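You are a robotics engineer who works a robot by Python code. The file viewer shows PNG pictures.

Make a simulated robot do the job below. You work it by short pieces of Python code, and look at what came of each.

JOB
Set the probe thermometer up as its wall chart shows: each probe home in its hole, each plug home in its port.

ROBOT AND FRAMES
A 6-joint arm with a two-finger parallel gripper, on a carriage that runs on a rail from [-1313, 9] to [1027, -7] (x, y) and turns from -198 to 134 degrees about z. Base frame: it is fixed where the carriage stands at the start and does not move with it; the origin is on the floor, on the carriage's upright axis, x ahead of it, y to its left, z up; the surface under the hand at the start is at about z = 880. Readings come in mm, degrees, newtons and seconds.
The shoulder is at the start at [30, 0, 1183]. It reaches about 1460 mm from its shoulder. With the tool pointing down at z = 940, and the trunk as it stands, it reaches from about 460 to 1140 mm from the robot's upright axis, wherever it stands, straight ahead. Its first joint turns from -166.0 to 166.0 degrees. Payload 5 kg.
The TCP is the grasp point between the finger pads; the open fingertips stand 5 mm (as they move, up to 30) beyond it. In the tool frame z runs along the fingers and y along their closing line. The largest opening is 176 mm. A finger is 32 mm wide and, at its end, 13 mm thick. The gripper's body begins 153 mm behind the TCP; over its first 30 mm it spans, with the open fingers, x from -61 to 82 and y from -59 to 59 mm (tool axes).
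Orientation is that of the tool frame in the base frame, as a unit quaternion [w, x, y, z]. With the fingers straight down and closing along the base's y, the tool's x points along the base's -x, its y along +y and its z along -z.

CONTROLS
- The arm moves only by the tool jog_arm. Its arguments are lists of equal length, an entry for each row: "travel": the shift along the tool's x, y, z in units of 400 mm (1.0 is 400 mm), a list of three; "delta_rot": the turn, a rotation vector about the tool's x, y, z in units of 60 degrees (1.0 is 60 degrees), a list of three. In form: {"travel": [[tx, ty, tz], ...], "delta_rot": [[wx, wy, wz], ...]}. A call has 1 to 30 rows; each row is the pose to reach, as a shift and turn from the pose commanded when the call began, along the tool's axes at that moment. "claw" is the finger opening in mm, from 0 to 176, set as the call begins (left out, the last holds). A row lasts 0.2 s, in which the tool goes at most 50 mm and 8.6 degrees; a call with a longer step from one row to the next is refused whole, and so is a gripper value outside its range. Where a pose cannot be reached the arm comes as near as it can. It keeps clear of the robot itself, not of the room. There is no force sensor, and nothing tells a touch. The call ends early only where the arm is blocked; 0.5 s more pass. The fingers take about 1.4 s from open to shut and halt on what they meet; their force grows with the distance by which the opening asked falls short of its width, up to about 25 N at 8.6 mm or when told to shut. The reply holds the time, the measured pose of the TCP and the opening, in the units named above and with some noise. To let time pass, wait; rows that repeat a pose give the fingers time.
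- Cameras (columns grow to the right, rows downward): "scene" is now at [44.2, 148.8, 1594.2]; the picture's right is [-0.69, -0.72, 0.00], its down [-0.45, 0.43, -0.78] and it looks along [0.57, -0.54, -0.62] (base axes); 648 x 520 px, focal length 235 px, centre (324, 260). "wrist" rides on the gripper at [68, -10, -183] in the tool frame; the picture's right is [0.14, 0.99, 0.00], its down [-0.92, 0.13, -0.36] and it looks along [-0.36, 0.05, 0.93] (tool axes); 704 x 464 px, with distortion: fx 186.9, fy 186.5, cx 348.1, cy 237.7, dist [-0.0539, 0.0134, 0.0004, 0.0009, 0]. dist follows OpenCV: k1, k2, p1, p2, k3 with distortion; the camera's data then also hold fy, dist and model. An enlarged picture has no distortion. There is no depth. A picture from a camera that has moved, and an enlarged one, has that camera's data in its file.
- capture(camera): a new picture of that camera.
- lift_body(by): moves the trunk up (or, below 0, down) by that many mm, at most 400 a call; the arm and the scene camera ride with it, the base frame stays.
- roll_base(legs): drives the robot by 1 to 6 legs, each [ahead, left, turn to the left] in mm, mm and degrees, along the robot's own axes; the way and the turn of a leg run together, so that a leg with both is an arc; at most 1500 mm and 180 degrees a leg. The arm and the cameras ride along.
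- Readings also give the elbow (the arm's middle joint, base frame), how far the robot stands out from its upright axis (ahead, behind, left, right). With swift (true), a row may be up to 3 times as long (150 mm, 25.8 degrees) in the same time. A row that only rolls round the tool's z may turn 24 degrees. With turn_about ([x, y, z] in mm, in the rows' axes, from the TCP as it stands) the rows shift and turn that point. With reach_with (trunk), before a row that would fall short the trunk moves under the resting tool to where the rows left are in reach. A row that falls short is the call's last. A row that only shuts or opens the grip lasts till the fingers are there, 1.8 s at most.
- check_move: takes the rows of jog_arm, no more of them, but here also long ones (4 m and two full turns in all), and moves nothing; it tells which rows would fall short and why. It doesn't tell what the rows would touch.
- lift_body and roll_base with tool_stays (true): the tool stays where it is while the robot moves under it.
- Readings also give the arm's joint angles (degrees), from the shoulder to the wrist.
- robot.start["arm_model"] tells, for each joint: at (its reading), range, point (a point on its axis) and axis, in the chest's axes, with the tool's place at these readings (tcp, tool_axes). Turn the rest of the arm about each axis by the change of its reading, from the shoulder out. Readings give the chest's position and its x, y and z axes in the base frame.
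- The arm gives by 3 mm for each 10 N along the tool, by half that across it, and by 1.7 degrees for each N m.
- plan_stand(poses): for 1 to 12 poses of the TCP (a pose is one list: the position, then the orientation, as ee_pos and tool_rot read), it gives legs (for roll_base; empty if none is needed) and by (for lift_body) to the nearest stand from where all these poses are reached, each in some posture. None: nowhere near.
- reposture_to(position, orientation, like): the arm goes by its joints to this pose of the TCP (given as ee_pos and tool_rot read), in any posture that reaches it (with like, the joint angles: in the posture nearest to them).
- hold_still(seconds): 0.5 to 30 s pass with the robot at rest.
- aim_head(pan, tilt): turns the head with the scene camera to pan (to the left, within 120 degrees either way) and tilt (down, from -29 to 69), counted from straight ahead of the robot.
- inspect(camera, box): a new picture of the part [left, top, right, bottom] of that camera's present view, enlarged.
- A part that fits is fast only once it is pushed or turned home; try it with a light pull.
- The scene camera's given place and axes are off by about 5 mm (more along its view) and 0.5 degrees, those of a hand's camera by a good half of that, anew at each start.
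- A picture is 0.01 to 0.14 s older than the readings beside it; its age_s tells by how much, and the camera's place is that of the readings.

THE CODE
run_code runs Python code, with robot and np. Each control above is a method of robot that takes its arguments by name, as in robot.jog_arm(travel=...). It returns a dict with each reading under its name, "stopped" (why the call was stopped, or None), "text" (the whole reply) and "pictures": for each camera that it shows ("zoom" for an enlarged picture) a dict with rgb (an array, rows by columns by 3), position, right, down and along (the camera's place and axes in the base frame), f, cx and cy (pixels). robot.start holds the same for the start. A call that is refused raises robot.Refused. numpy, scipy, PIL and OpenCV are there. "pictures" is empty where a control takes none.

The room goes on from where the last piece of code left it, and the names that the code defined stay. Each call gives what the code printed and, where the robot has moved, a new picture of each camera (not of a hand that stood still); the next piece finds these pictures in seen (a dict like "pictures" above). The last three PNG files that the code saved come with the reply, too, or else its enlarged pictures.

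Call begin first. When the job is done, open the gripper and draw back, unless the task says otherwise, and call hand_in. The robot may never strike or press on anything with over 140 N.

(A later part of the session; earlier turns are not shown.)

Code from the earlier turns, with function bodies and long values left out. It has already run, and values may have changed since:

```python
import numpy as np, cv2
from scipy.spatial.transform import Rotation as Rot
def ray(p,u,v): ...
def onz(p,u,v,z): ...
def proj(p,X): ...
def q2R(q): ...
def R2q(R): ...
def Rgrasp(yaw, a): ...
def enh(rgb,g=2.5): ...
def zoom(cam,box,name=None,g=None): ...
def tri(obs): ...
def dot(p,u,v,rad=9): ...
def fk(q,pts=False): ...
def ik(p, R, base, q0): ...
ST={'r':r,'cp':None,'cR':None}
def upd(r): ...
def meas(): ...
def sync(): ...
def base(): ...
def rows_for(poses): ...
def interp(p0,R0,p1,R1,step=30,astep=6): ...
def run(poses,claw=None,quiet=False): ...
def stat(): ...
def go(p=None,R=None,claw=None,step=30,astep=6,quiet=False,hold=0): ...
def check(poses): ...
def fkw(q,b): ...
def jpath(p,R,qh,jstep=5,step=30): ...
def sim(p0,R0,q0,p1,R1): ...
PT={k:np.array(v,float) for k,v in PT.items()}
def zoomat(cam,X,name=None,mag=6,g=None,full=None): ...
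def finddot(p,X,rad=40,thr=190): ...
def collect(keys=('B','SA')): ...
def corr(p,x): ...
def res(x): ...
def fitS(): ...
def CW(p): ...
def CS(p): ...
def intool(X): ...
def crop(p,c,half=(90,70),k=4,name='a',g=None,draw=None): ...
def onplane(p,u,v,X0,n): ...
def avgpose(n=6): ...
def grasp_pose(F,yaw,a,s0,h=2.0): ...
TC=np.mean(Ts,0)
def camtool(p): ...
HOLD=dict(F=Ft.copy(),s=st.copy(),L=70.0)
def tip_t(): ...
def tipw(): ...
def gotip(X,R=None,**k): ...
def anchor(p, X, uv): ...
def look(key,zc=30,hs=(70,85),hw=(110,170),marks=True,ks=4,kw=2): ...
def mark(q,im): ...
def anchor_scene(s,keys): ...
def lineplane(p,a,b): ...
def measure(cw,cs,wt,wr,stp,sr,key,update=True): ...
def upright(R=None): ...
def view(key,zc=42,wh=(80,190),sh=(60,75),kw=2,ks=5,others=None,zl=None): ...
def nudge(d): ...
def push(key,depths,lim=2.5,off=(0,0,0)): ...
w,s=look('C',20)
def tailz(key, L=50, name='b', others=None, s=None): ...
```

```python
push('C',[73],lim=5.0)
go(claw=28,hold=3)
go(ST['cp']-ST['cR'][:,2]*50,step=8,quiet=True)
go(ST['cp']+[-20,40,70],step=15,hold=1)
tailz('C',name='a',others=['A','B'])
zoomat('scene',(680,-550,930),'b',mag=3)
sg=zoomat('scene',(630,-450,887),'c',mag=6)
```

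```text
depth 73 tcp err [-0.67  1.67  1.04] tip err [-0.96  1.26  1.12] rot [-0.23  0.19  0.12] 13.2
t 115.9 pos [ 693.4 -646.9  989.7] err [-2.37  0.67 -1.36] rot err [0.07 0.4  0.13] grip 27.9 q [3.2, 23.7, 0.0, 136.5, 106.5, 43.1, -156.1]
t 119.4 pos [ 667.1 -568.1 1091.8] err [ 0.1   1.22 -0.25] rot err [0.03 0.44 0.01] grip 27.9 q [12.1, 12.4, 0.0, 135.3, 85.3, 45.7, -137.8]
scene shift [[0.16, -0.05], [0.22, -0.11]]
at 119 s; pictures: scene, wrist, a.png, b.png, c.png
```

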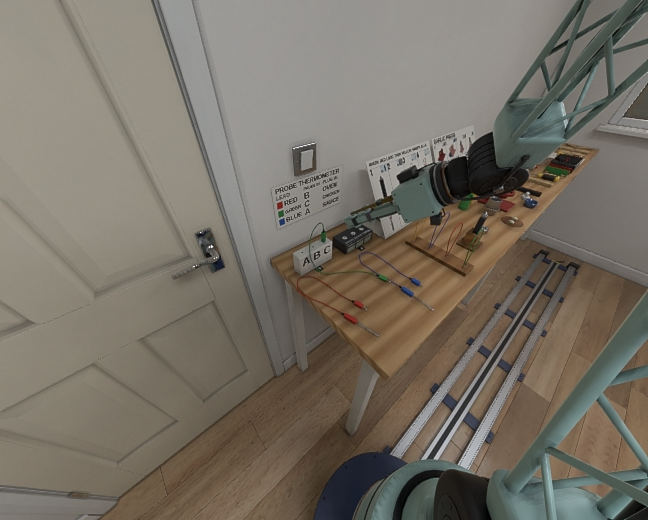

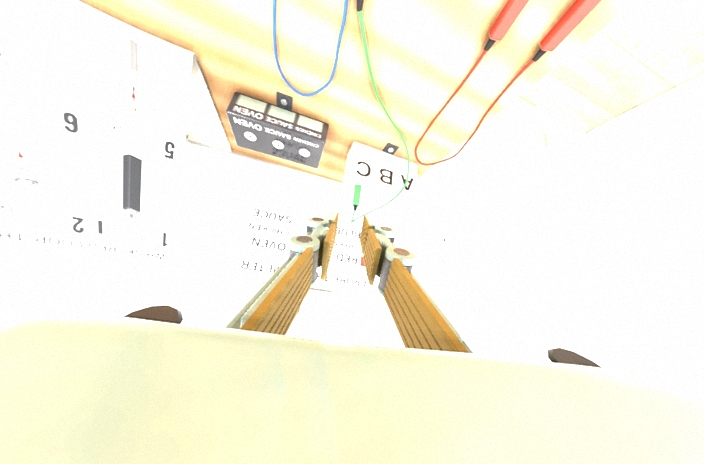

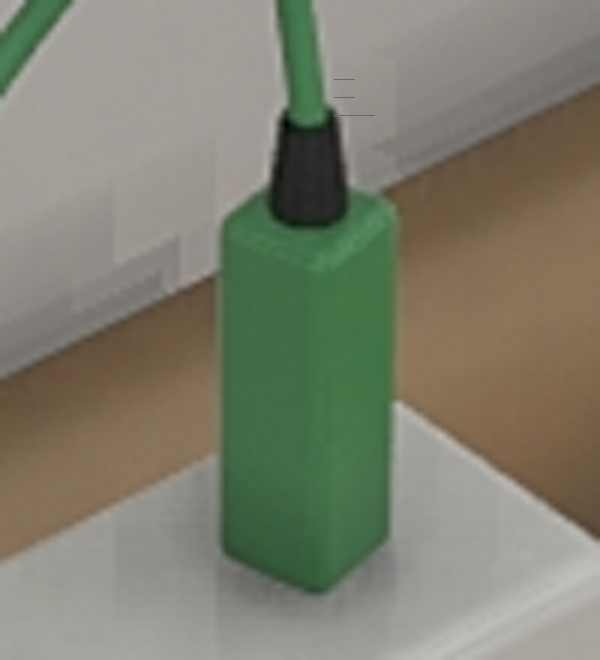

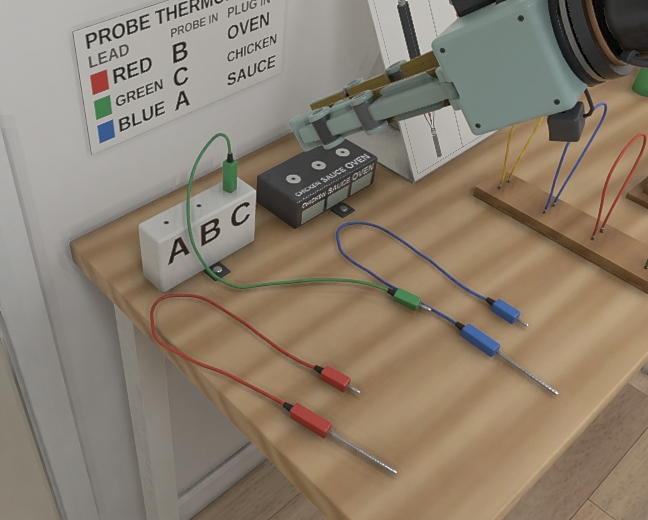

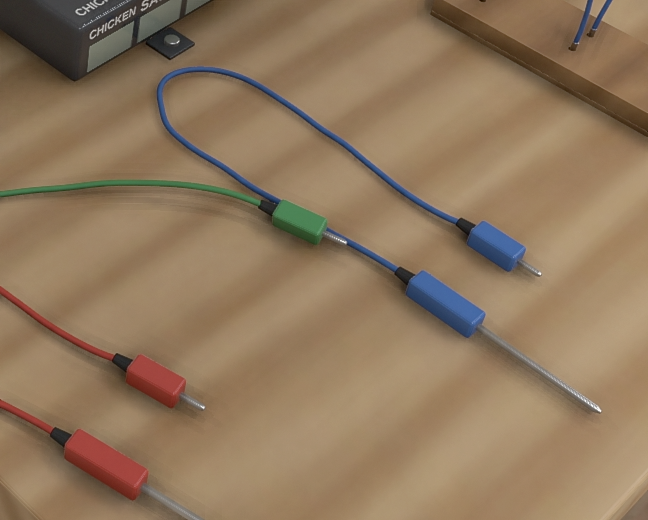

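```python
print(onz(CS(sg),264,205,887.6),onz(CS(sg),347,242,887.6))
go((635,-490,1040),Rgrasp(103,0),claw=45,step=20,astep=4,quiet=True)
go((620,-462,965),Rgrasp(103,25),step=15,astep=4,hold=2)
wa=CW(zoomat('wrist',(615,-455,887),'a',mag=6,g=2))
sg=CS(zoomat('scene',(615,-455,887),'b',mag=6))
```

```text
[ 624.04 -488.55  887.6 ] [ 611.61 -440.85  887.6 ]
t 124.5 pos [ 620.1 -461.1  964.3] err [ 0.1  0.9 -0.7] rot err [-0.16 -0.07 -0.03] grip 44.9 q [-10.2, 26.8, 0.0, 114.9, -19.9, 58.6, -30.0]
at 125 s; pictures: scene, wrist, a.png, b.png
```

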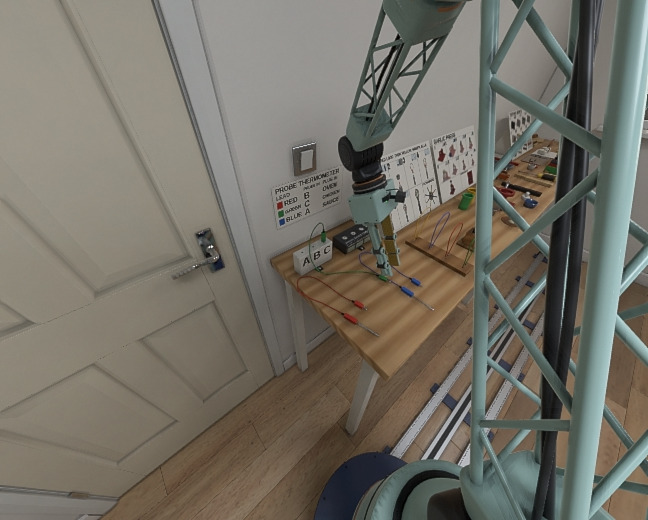

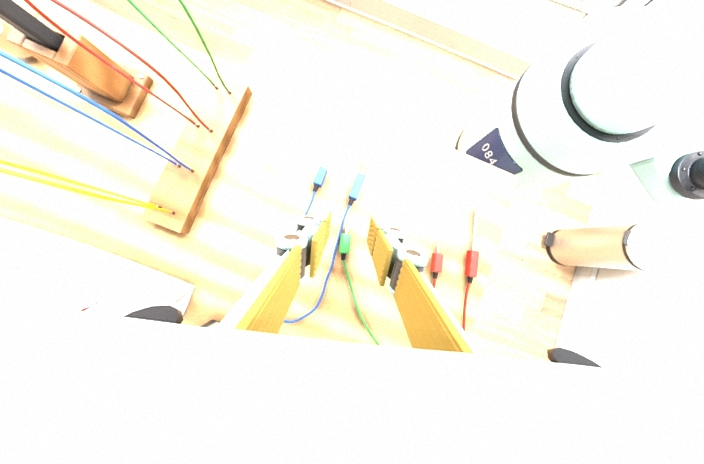

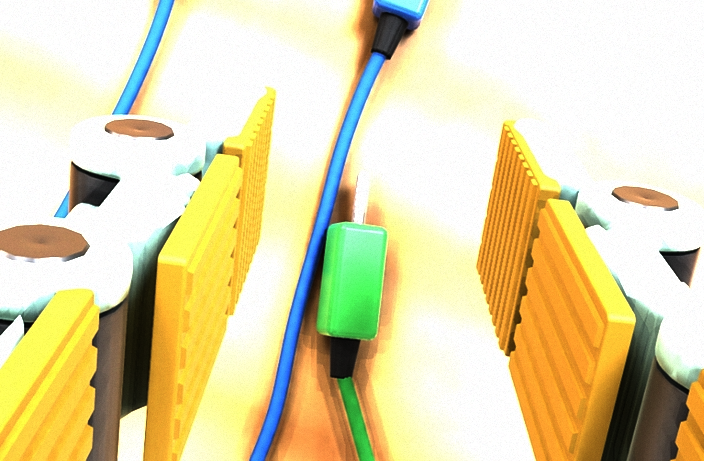

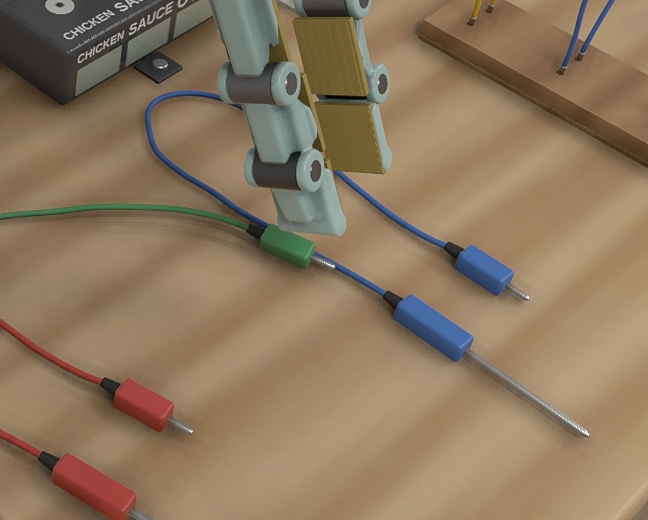

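```python
c1=crop(wa,(350,270),half=(80,120),k=3,name='a',g=2)
c2=crop(sg,(300,250),half=(100,60),k=5,name='b')
def curve(p,col):
    im=p['rgb'].astype(int); r_,g_,b_=im[...,0],im[...,1],im[...,2]
    m={'b':(b_-r_>50)&(b_>=g_),'g':(g_-r_>30)&(g_-b_>15),'r':(r_-g_>60)&(abs(g_-b_)<25)}[col]
    return m
mb=curve(wa,'b'); ms=curve(sg,'b')
from scipy.ndimage import distance_transform_edt
for v in (70,110,150,190,230,270,310,350,390):
    us=np.where(mb[v,240:400])[0]+240
    if len(us)==0: continue
    u=us.mean(); zs=np.arange(878,896,0.25); hit=[]
    for zz in zs:
        a,b_=proj(sg,onz(wa,u,v,zz)); 
        if ms[int(round(b_)),int(round(a))]: hit.append(zz)
    print(v,u,len(us),onz(wa,u,v,np.mean(hit)) if hit else None,(min(hit),max(hit)) if hit else '')
```

```text
70 371.5 16 [ 605.6  -416.19  884.75] (np.float64(883.5), np.float64(886.0))
110 354.5 14 [ 605.1  -427.06  883.38] (np.float64(882.0), np.float64(884.75))
150 341.0 15 [ 605.45 -437.78  882.75] (np.float64(881.5), np.float64(884.0))
190 330.5 14 [ 606.53 -448.29  882.88] (np.float64(882.25), np.float64(883.5))
230 319.5 14 None 
270 308.0 13 None 
310 297.0 13 None 
350 288.0 13 None 
390 280.0 13 None
at 125 s; pictures: a.png, b.png
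```

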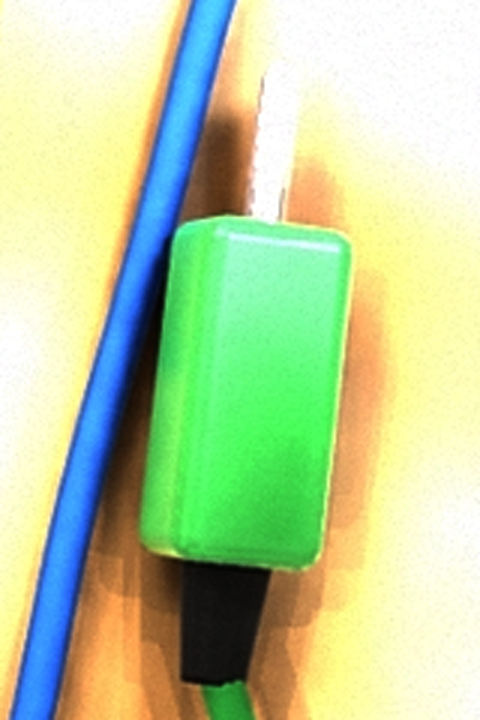

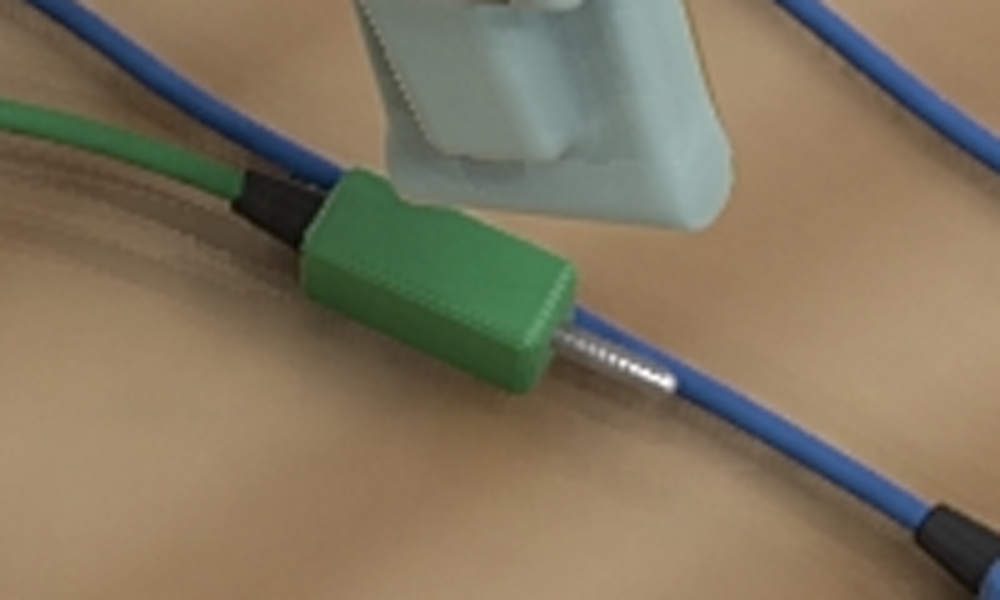

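```python
Q={}
for n,a,b_ in [('FL',(215,217),(578,265)),('FR',(354,229),(527,346)),('RL',(183,556),(350,165)),('RR',(325,569),(301,246)),('tail',(217,683),(239,189)),('tip',(282,62),(677,384))]:
    Q[n],e=tri([(c1,*a),(c2,*b_)]); print(n,Q[n],e)
s_=Q['tip']-Q['tail']; print(np.linalg.norm(s_),np.degrees(np.arctan2(s_[1],s_[0])))
F=(Q['FL']+Q['FR'])/2; B=(Q['RL']+Q['RR'])/2; s_=F-B; print('len',np.linalg.norm(s_),'yaw',np.degrees(np.arctan2(s_[1],s_[0])),'w',np.linalg.norm(Q['FL']-Q['FR']),np.linalg.norm(Q['RL']-Q['RR']))
```

```text
FL [ 611.92 -455.84  894.18] [0.11, 0.11]
FR [ 623.11 -452.87  891.33] [0.32, 0.32]
RL [ 618.95 -482.12  894.24] [0.31, 0.31]
RR [ 630.22 -479.18  891.24] [0.27, 0.27]
tail [ 625.42 -491.1   887.7 ] [0.15, 0.15]
tip [ 612.43 -440.94  887.67] [0.42, 0.42]
51.81429092406424 104.52798667038749
len 27.226800212310117 yaw 105.04684228260085 w 11.925595429422009 12.031497544757343
at 125 s; pictures: none, as the robot has not moved
```

```python
R0=Rgrasp(104.8,0); pc=np.array([619.6,-468.0,886.7+29])
go(pc+[0,0,25],R0,claw=30,step=12,astep=4,hold=1)
go(pc,step=5,hold=2)
zoomat('scene',(615,-465,887),'a',mag=6)
go(claw=0,hold=1)
go(pc+[0,0,10],step=4,hold=1)
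zoomat('scene',(615,-465,887),'b',mag=6)
zoomat('wrist',(619,-468,897),'c',mag=6,g=2);
```

```text
t 126.6 pos [ 618.5 -466.9  939. ] err [-1.1  1.1 -1.7] rot err [-0.   -0.   -0.17] grip 29.9 q [-0.8, 20.9, 0.0, 125.3, 0.0, 33.8, -54.7]
t 128.0 pos [ 619.1 -468.5  916.1] err [-0.5 -0.5  0.4] rot err [-0.   -0.   -0.17] grip 29.9 q [-0.8, 22.8, 0.0, 126.3, 0.0, 30.9, -54.7]
t 129.0 pos [ 619.  -468.6  916. ] err [-0.6 -0.6  0.3] rot err [-0.   -0.   -0.17] grip 13.5 q [-0.8, 22.8, 0.0, 126.3, 0.0, 30.9, -54.7]
t 130.1 pos [ 620.  -467.7  925.6] err [ 0.4  0.3 -0.1] rot err [-0.   -0.   -0.17] grip 13.3 q [-0.9, 22.1, 0.0, 125.9, 0.0, 32.1, -54.6]
at 130 s; pictures: scene, wrist, a.png, b.png, c.png
```

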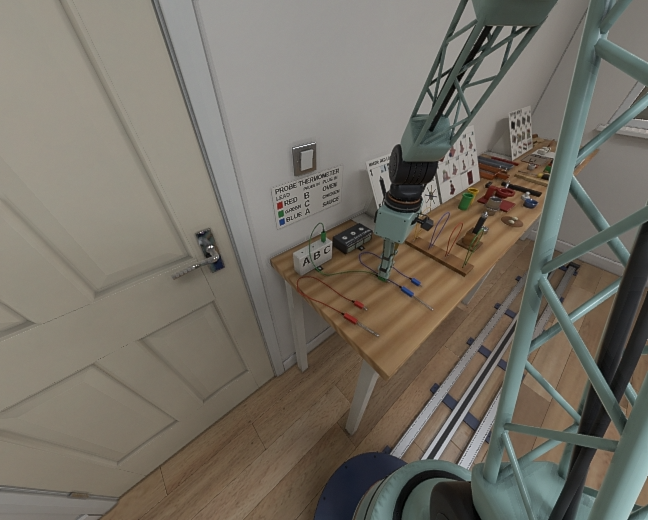

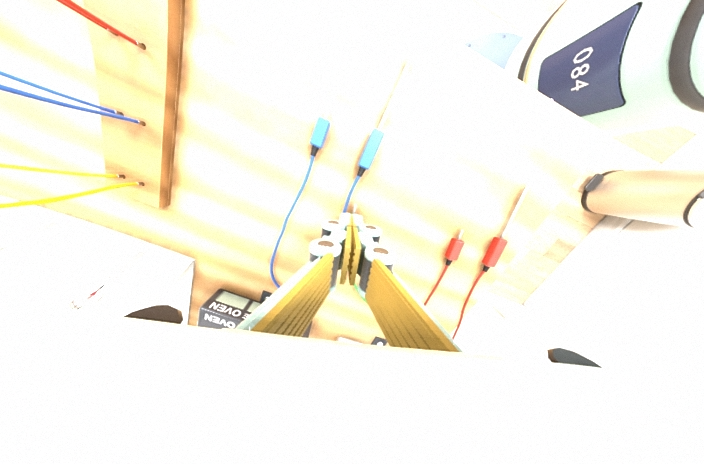

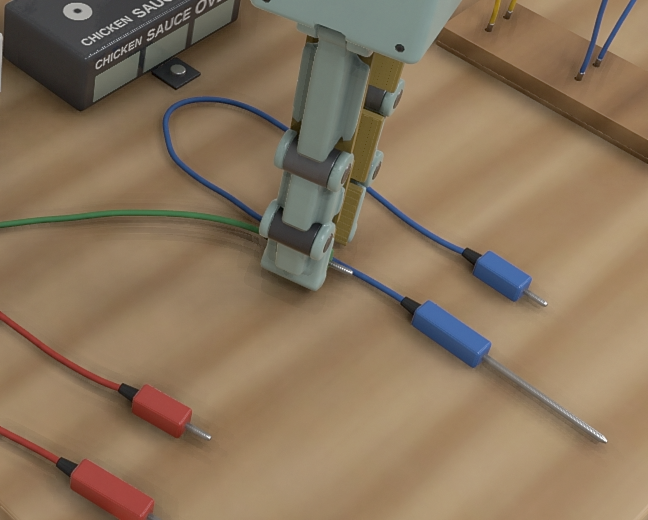

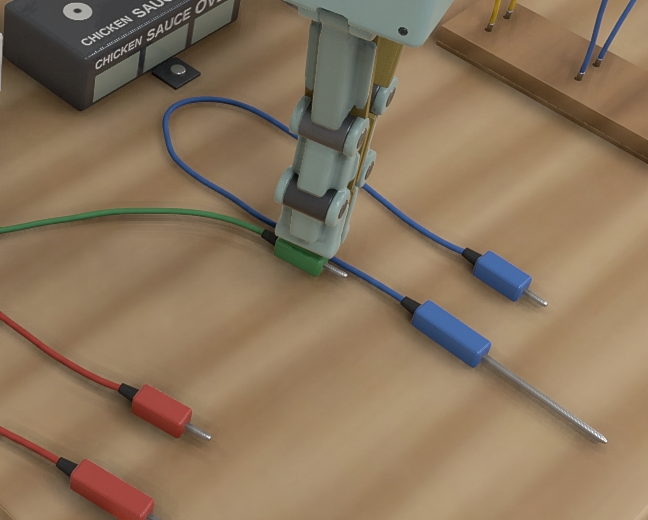

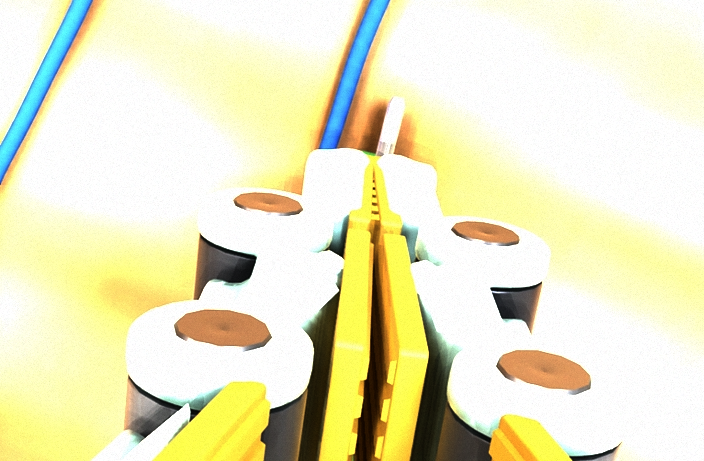

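```python
r=upd(robot.hold_still(seconds=0.5)); stat()
go(pc+[0,0,30],step=10,quiet=True)
go((622,-466,962),Rgrasp(103,20),claw=45,step=15,astep=4,hold=2)
wa=CW(zoomat('wrist',(620,-460,887),mag=6))
sg=CS(zoomat('scene',(620,-460,887),mag=6))
c1=crop(wa,proj(wa,(621,-466,887)),half=(80,120),k=3,name='a',g=2)
c2=crop(sg,proj(sg,(621,-466,887)),half=(100,60),k=5,name='b')
```

```text
t 130.8 pos [ 620.  -467.8  925.5] err [ 0.4  0.2 -0.2] rot err [-0.   -0.   -0.17] grip 0.0 q [-0.9, 22.1, 0.0, 125.9, 0.0, 32.0, -54.6]
t 133.4 pos [ 621.5 -465.6  960.8] err [-0.5  0.4 -1.2] rot err [-0.09  0.08  0.04] grip 45.0 q [-9.0, 25.2, 0.0, 116.7, -17.5, 53.9, -32.5]
at 133 s; pictures: scene, wrist, a.png, b.png
```

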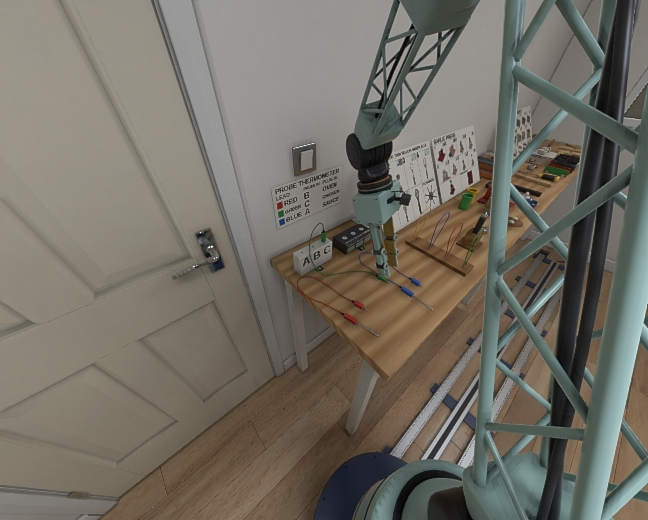

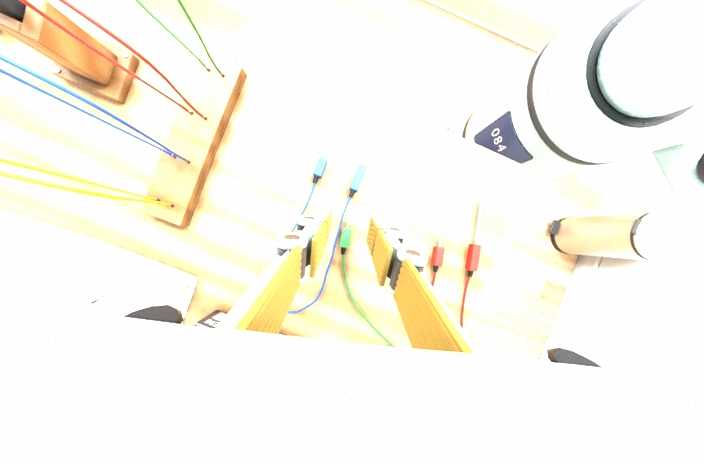

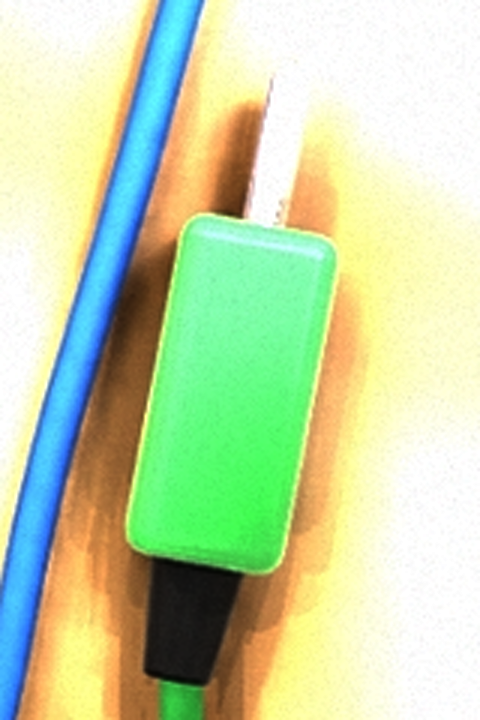

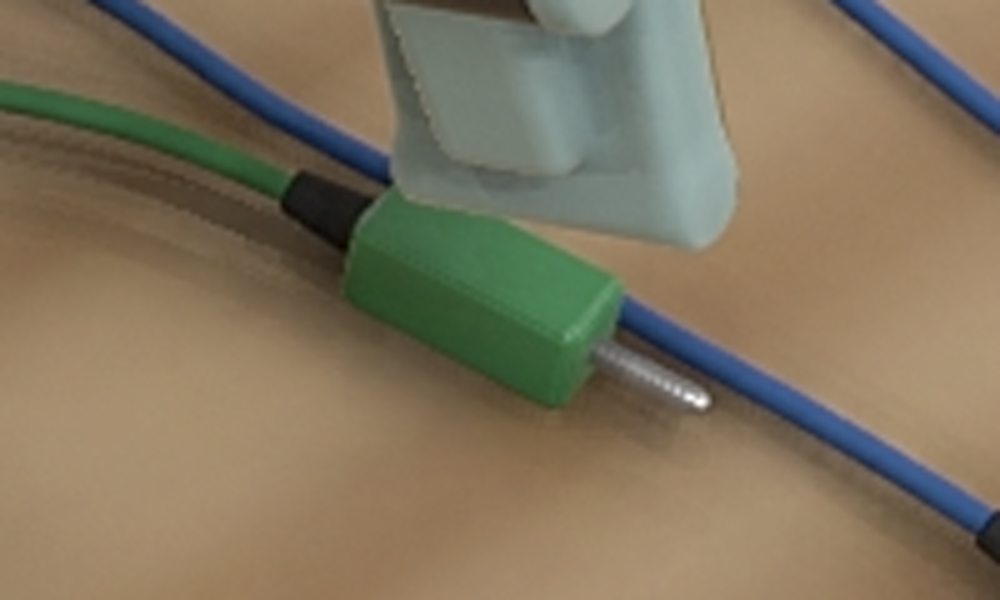

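```python
def part_from_wrist(c,front,rear,ztop=893.7):
    F=onz(c,*front,ztop); B=onz(c,*rear,ztop); d=F-B
    yaw=np.degrees(np.arctan2(d[1],d[0])); print('F',F,'B',B,'len',round(np.linalg.norm(d),1),'yaw',round(yaw,1)); F[2]=887.6
    return F,yaw,np.linalg.norm(d)
F,yaw,L=part_from_wrist(c1,(261,222),(205,563))
print(tri([(c1,291,65),(c2,712,404)]),tri([(c1,177,682),(c2,288,191)]))
sv=np.array([np.cos(np.radians(yaw)),np.sin(np.radians(yaw)),0]); R0=Rgrasp(yaw,0); lat=R0[:,1]; print(lat)
pc=F-14*sv; pc[2]=886.0+29
go(pc+4*lat+[0,0,22],R0,claw=30,step=12,astep=4,hold=1)
go(pc+4*lat,step=5,hold=1)
go(pc+32*lat,step=4,hold=1)
go(pc+24*lat,step=4,hold=1)
zoomat('scene',(635,-465,887),'a',mag=6)
wa=CW(zoomat('wrist',(640,-462,887),'c',mag=6,g=2));
```

```text
F [ 618.31 -454.94  893.7 ] B [ 623.76 -482.19  893.7 ] len 27.8 yaw 101.3
(array([ 616.11, -441.55,  887.34]), [0.22, 0.22]) (array([ 625.39, -492.7 ,  886.82]), [0.05, 0.05])
[0.98 0.2  0.  ]
t 135.0 pos [ 624.8 -466.5  936.4] err [-0.18  1.38 -0.6 ] rot err [-0.27  0.22 -0.03] grip 29.6 q [-1.1, 20.8, 0.0, 126.2, 0.1, 32.7, -51.0]
t 136.3 pos [ 625.2 -465.1  914.7] err [ 0.22  2.78 -0.3 ] rot err [-0.18  0.15 -0.03] grip 29.6 q [-1.1, 22.5, 0.0, 127.1, 0.1, 30.2, -51.0]
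t 138.2 pos [ 652.  -462.1  915. ] err [-0.43  0.29  0.  ] rot err [-0.35  0.29 -0.03] grip 29.6 q [-3.1, 21.3, 0.0, 129.7, -0.2, 28.7, -48.8]
t 139.4 pos [ 644.1 -462.7  914.9] err [-0.49  1.26 -0.1 ] rot err [-0.23 -0.1  -0.03] grip 29.6 q [-2.4, 21.7, 0.0, 128.9, 0.2, 29.3, -49.8]
at 139 s; pictures: scene, wrist, a.png, c.png
```

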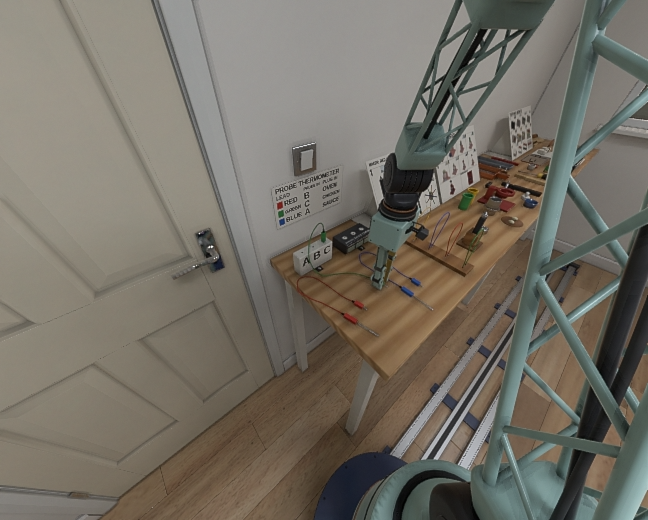

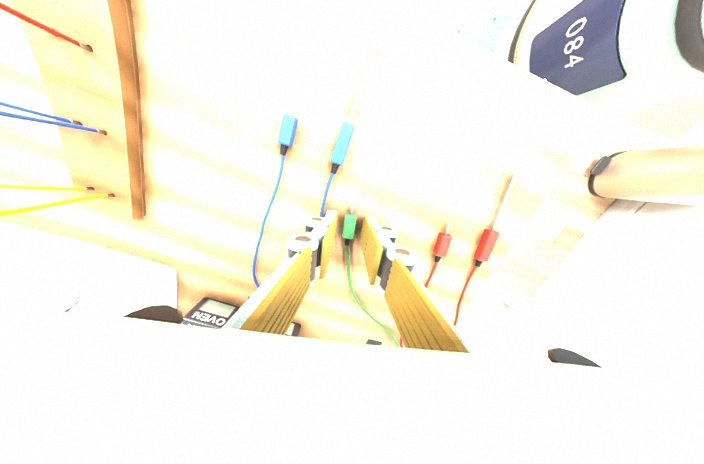

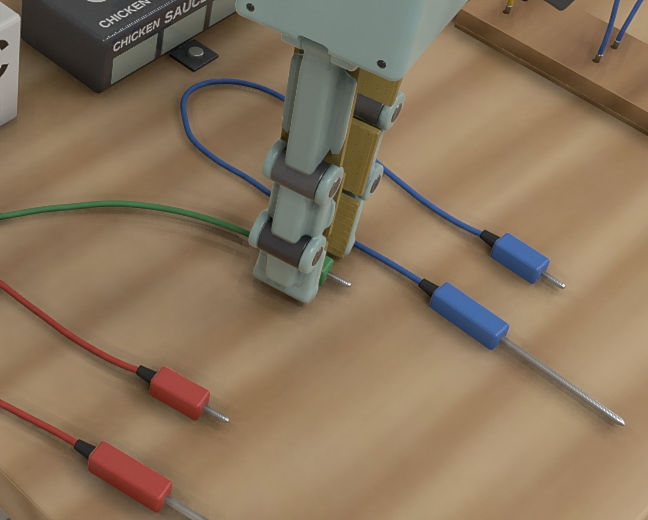

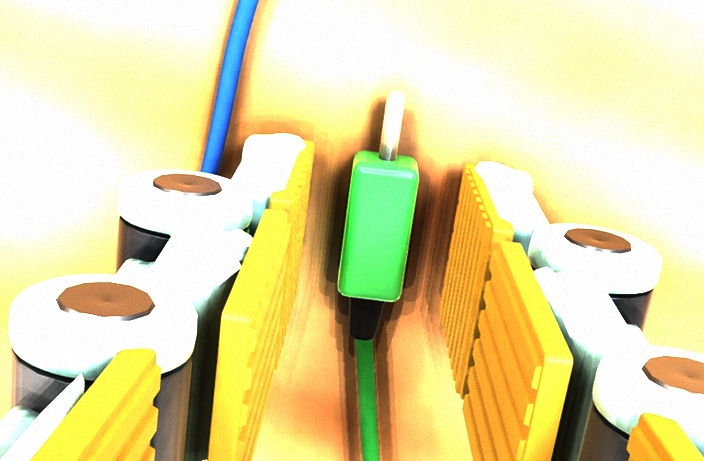

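```python
pc2=ST['cp'].copy()
box=None; prev=None
full=robot.capture(camera='scene')['pictures']['scene']; u,v=proj(CS(full),pc2); box=[int(u-54),int(v-43),int(u+54),int(v+44)]
def shift(a,b,rect):
    x0,y0,x1,y1=rect; A=cv2.cvtColor(a,cv2.COLOR_RGB2GRAY).astype(np.float32); B=cv2.cvtColor(b,cv2.COLOR_RGB2GRAY).astype(np.float32)
    m=cv2.matchTemplate(B[y0-20:y1+20,x0-20:x1+20],A[y0:y1,x0:x1],cv2.TM_CCOEFF_NORMED); j,i=np.unravel_index(m.argmax(),m.shape)
    def sub(a,b,c): return 0.5*(a-c)/(a-2*b+c)
    return np.array([i-20+sub(*m[j,i-1:i+2]),j-20+sub(*m[j-1:j+2,i])])
ref=zoom('scene',box); kn=proj(CS(ref),pc2+[25,5,20]); rect=[int(kn[0]-22),int(kn[1]-30),int(kn[0]+22),int(kn[1]+30)]
pxmm=(proj(CS(ref),pc2+[25,5,19])-kn)[1]
for zt in (884.5,883,882,881,880,879):
    go([pc2[0],pc2[1],zt+29],step=2,quiet=True,hold=1)
    z_=zoom('scene',box); d=shift(ref['rgb'],z_['rgb'],rect)
    print(zt,'seen tip z',round(886-d[1]/pxmm,2),'read',round(ST['r']['ee_pos'][2]-29,1))
go([pc2[0],pc2[1],883+29],step=2)
```

```text
884.5 seen tip z 883.82 read 883.6
883 seen tip z 883.06 read 881.3
882 seen tip z 882.09 read 880.7
881 seen tip z 880.83 read 881.3
880 seen tip z 880.8 read 881.2
879 seen tip z 880.82 read 881.1
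t 143.2 pos [ 644.7 -463.6  911.8] err [ 0.11  0.36 -0.2 ] rot err [-0.25  0.06 -0.03] grip 29.6 q [-2.5, 21.9, 0.0, 129.1, 0.0, 28.8, -49.6]
at 143 s; pictures: scene, wrist, 280_zoom.png, 282_zoom.png, 284_zoom.png
```

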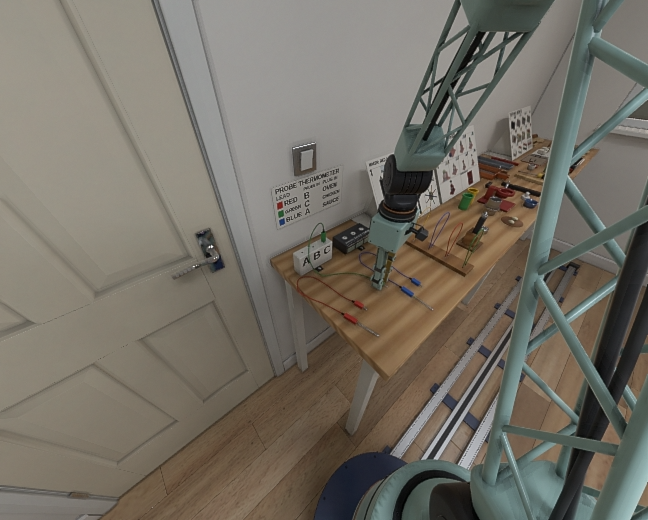

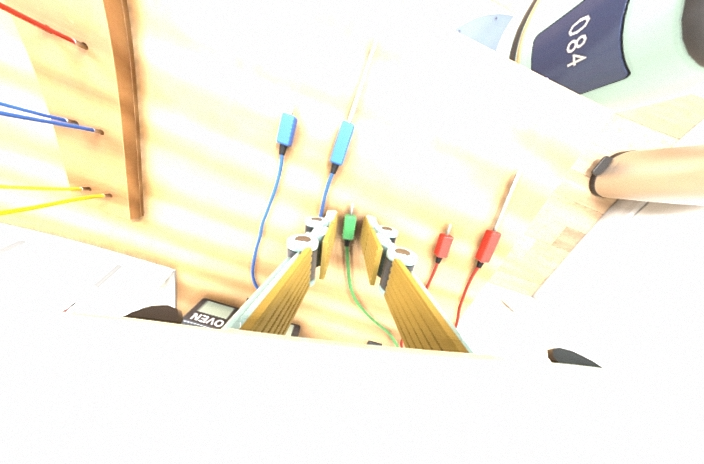

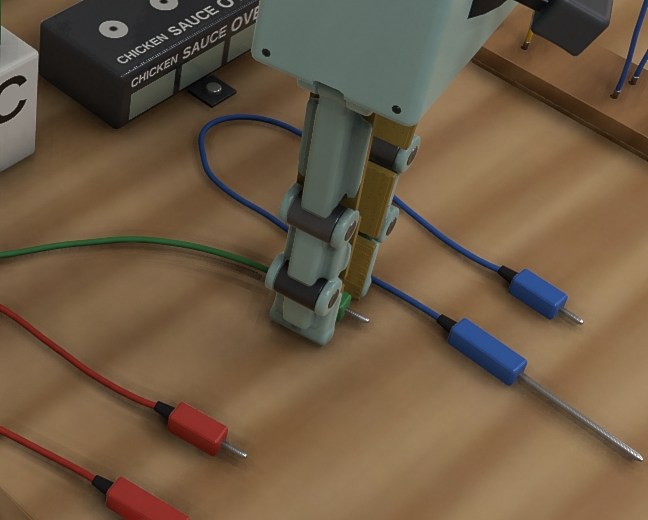

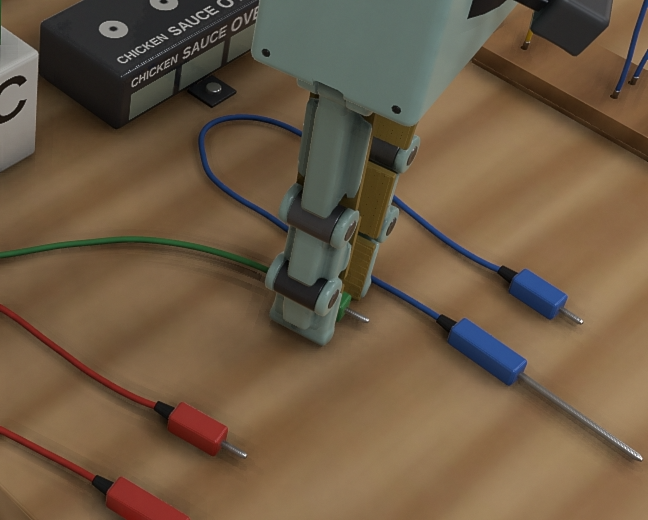

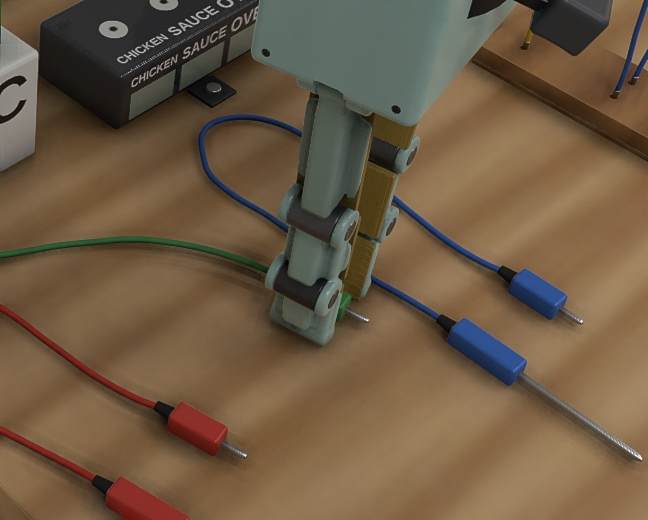

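```python
ZT=880.8
go([pc2[0],pc2[1],ZT+1.2+29],step=2,quiet=True)
go(claw=0,hold=3)
go(ST['cp']+[0,0,6],step=3,hold=3)
zoomat('wrist',ST['cp']-[0,0,25],'a',mag=6,g=2)
go((662,-410,ST['cp'][2]),Rgrasp(82,0),step=8,astep=3,hold=1)
go([662,-410,ZT+1.3+29],step=2,hold=1)
go(claw=30,hold=3)
go(ST['cp']+[0,0,30],step=8,hold=1)
zoomat('scene',(680,-520,910),'b',mag=3)
wa=CW(zoomat('wrist',(662,-410,887),'c',mag=6,g=2));
```

```text
t 145.0 pos [ 644.7 -462.6  910.9] err [ 0.11  1.36 -0.1 ] rot err [-0.25  0.06 -0.03] grip 13.2 q [-2.5, 22.0, 0.0, 129.1, 0.1, 28.7, -49.7]
t 146.1 pos [ 644.5 -463.8  915.8] err [-0.09  0.16 -1.2 ] rot err [-0.18  0.15 -0.03] grip 13.2 q [-2.5, 21.5, 0.0, 128.8, 0.0, 29.5, -49.6]
t 148.2 pos [ 662.2 -409.2  917. ] err [0.2 0.8 0. ] rot err [ 0.17  0.15 -0.03] grip 12.9 q [-0.5, 18.6, 0.0, 134.7, -0.8, 26.9, -31.6]
t 149.1 pos [ 661.2 -409.2  910.6] err [-0.8  0.8 -0.5] rot err [ 0.17  0.15 -0.03] grip 12.9 q [-0.4, 19.1, 0.0, 135.0, -0.6, 26.0, -31.8]
t 150.5 pos [ 661.2 -409.2  910.8] err [-0.8  0.8 -0.3] rot err [ 0.17  0.15 -0.03] grip 30.0 q [-0.4, 19.1, 0.0, 135.0, -0.6, 26.0, -31.8]
t 151.7 pos [ 660.6 -408.9  940.7] err [-1.4  1.1 -0.4] rot err [0.1  0.24 0.05] grip 30.0 q [-0.4, 16.3, 0.0, 133.8, -0.5, 29.9, -31.9]
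at 152 s; pictures: scene, wrist, a.png, b.png, c.png
```

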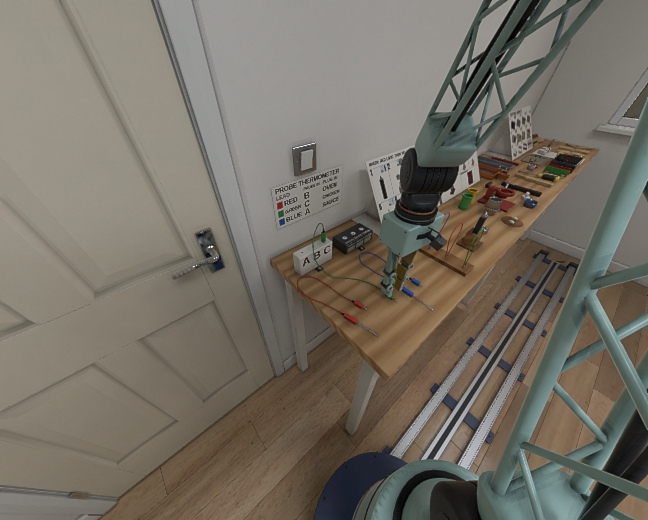

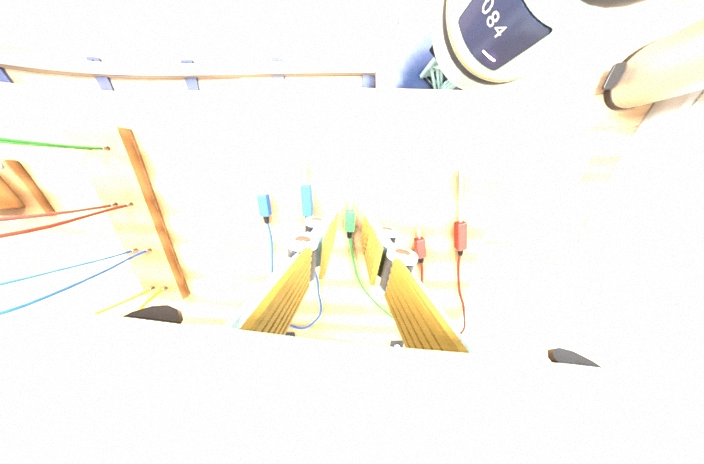

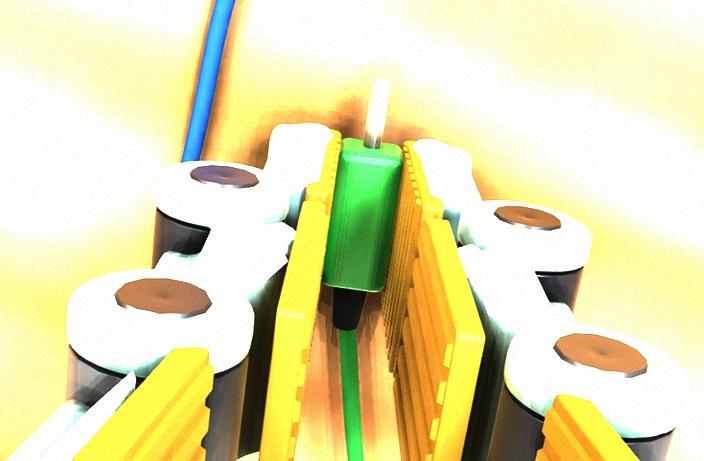

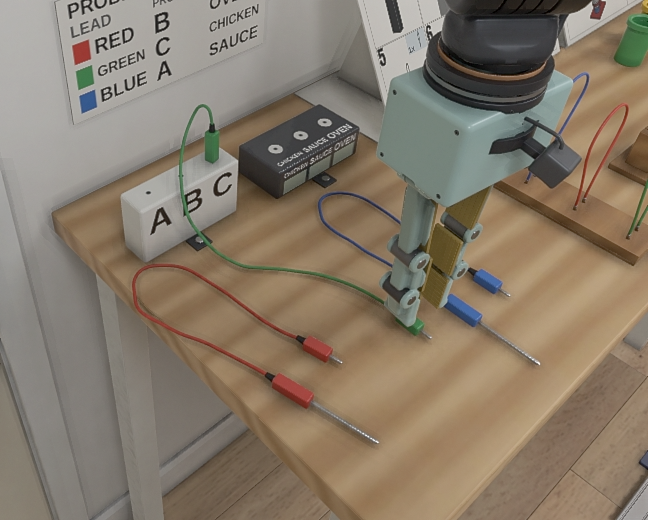

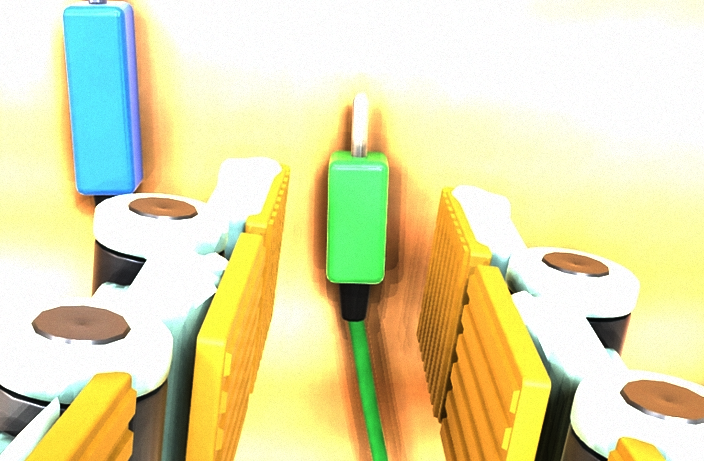

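```python
F,yaw,L=part_from_wrist(wa,(358.5,164),(355.5,284),ztop=893.4)
A=47; s0=32*np.cos(np.radians(A))+2
gp,gR=grasp_pose(F,yaw,A,s0,h=0.8)
go(ST['cp']+[0,0,15],claw=34,step=10,quiet=True)
go(gp+[0,0,40],gR,step=10,astep=3,quiet=True)
go(gp+[0,0,18],step=8,hold=2)
zoomat('scene',(680,-560,980),'b',mag=2.5)
wa=CW(zoomat('wrist',F-[0,14,0],None,mag=6,g=2));
c1=crop(wa,proj(wa,F-[0,14,0]),half=(130,120),k=3,name='a',g=2)
```

```text
F [ 662.12 -394.89  893.4 ] B [ 661.55 -422.22  893.4 ] len 27.3 yaw 88.8
t 157.5 pos [ 662.1 -426.7  932.1] err [0.69 2.3  1.02] rot err [ 0.22 -0.03  0.04] grip 34.1 q [-13.5, 38.0, 0.0, 110.0, -19.3, 76.8, -13.8]
at 158 s; pictures: scene, wrist, b.png, a.png
```

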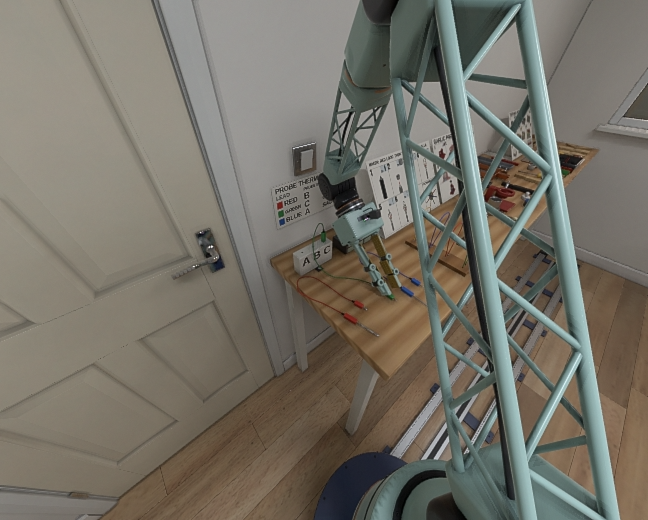

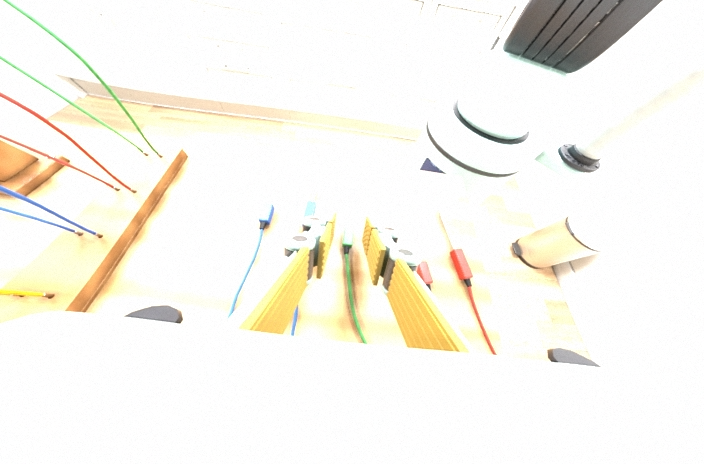

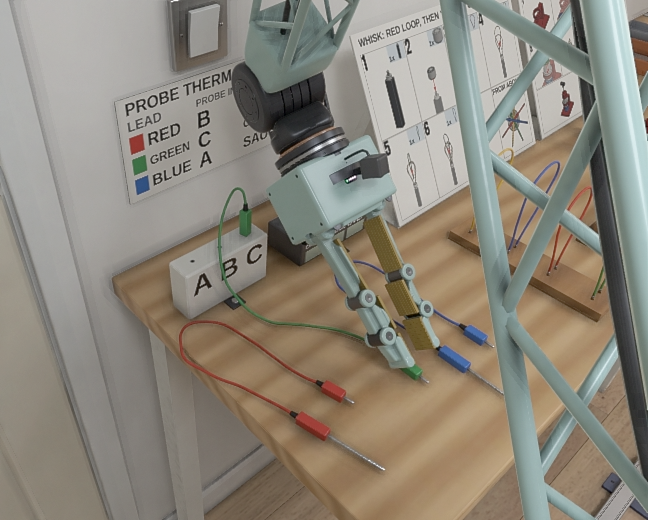

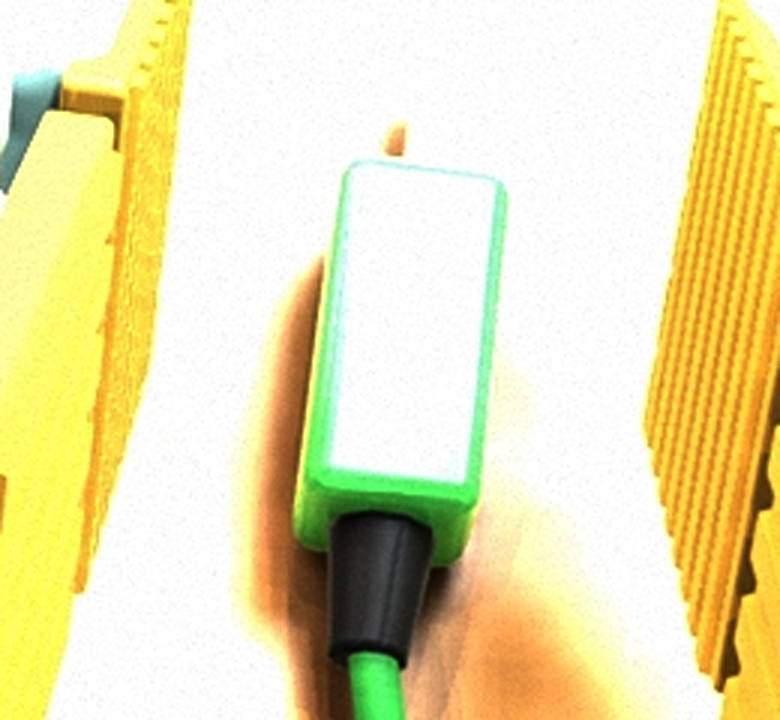

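```python
def camcmd(p):
    q=dict(p); q['position']=ST['cp']+ST['cR']@TC[:3]; q['right'],q['down'],q['along']=(ST['cR']@Rot.from_rotvec(TC[3:]).as_matrix()).T; return q
part_from_wrist(c1,(426,166),(390,493),ztop=893.4)
F,yaw,L=part_from_wrist(camcmd(c1),(426,166),(390,493),ztop=ZT+12.3)
gp,gR=grasp_pose(F,yaw,A,s0,h=0.6); print(gp-ST['cp'])
go(gp+[0,0,8],gR,step=5,quiet=True)
go(gp,step=3,hold=1)
go(claw=0,hold=4)
def sethold(F,L,a):
    F=np.array(F,float); F[2]=ZT+6.3
    HOLD['F']=intool(F); HOLD['F'][1]=0.2; HOLD['s']=np.array([np.cos(np.radians(a)),0,np.sin(np.radians(a))]); HOLD['L']=L; print(HOLD)
sethold(F,14.0,A)
zoomat('wrist',F-[0,14,0],'a',mag=6,g=2)
go(ST['cp']+[0,0,12],step=4,hold=5)
zoomat('wrist',F-[0,14,-12],'b',mag=6,g=2)
zoomat('scene',F,'c',mag=6);
```

```text
F [ 662.86 -395.41  893.4 ] B [ 662.33 -421.84  893.4 ] len 26.4 yaw 88.9
F [ 662.91 -396.73  893.1 ] B [ 662.36 -423.4   893.1 ] len 26.7 yaw 88.8
[  0.79  -1.84 -18.2 ]
t 159.5 pos [ 661.9 -430.1  912.3] err [-0.3   0.74 -0.58] rot err [ 0.   -0.03  0.03] grip 34.1 q [-13.7, 39.4, 0.0, 110.1, -19.3, 75.4, -13.2]
t 161.1 pos [ 662.  -430.   912.5] err [-0.2   0.84 -0.38] rot err [ 0.   -0.03  0.03] grip 13.1 q [-13.7, 39.4, 0.0, 110.1, -19.3, 75.5, -13.2]
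{'F': array([ 4.42,  0.2 , 42.54]), 's': array([0.68, 0.  , 0.73]), 'L': 14.0}
t 162.8 pos [ 661.1 -429.9  923.8] err [-1.1   0.94 -1.08] rot err [ 0.   -0.03  0.03] grip 13.1 q [-13.7, 38.6, 0.0, 109.9, -19.2, 76.4, -13.6]
at 163 s; pictures: scene, wrist, a.png, b.png, c.png
```

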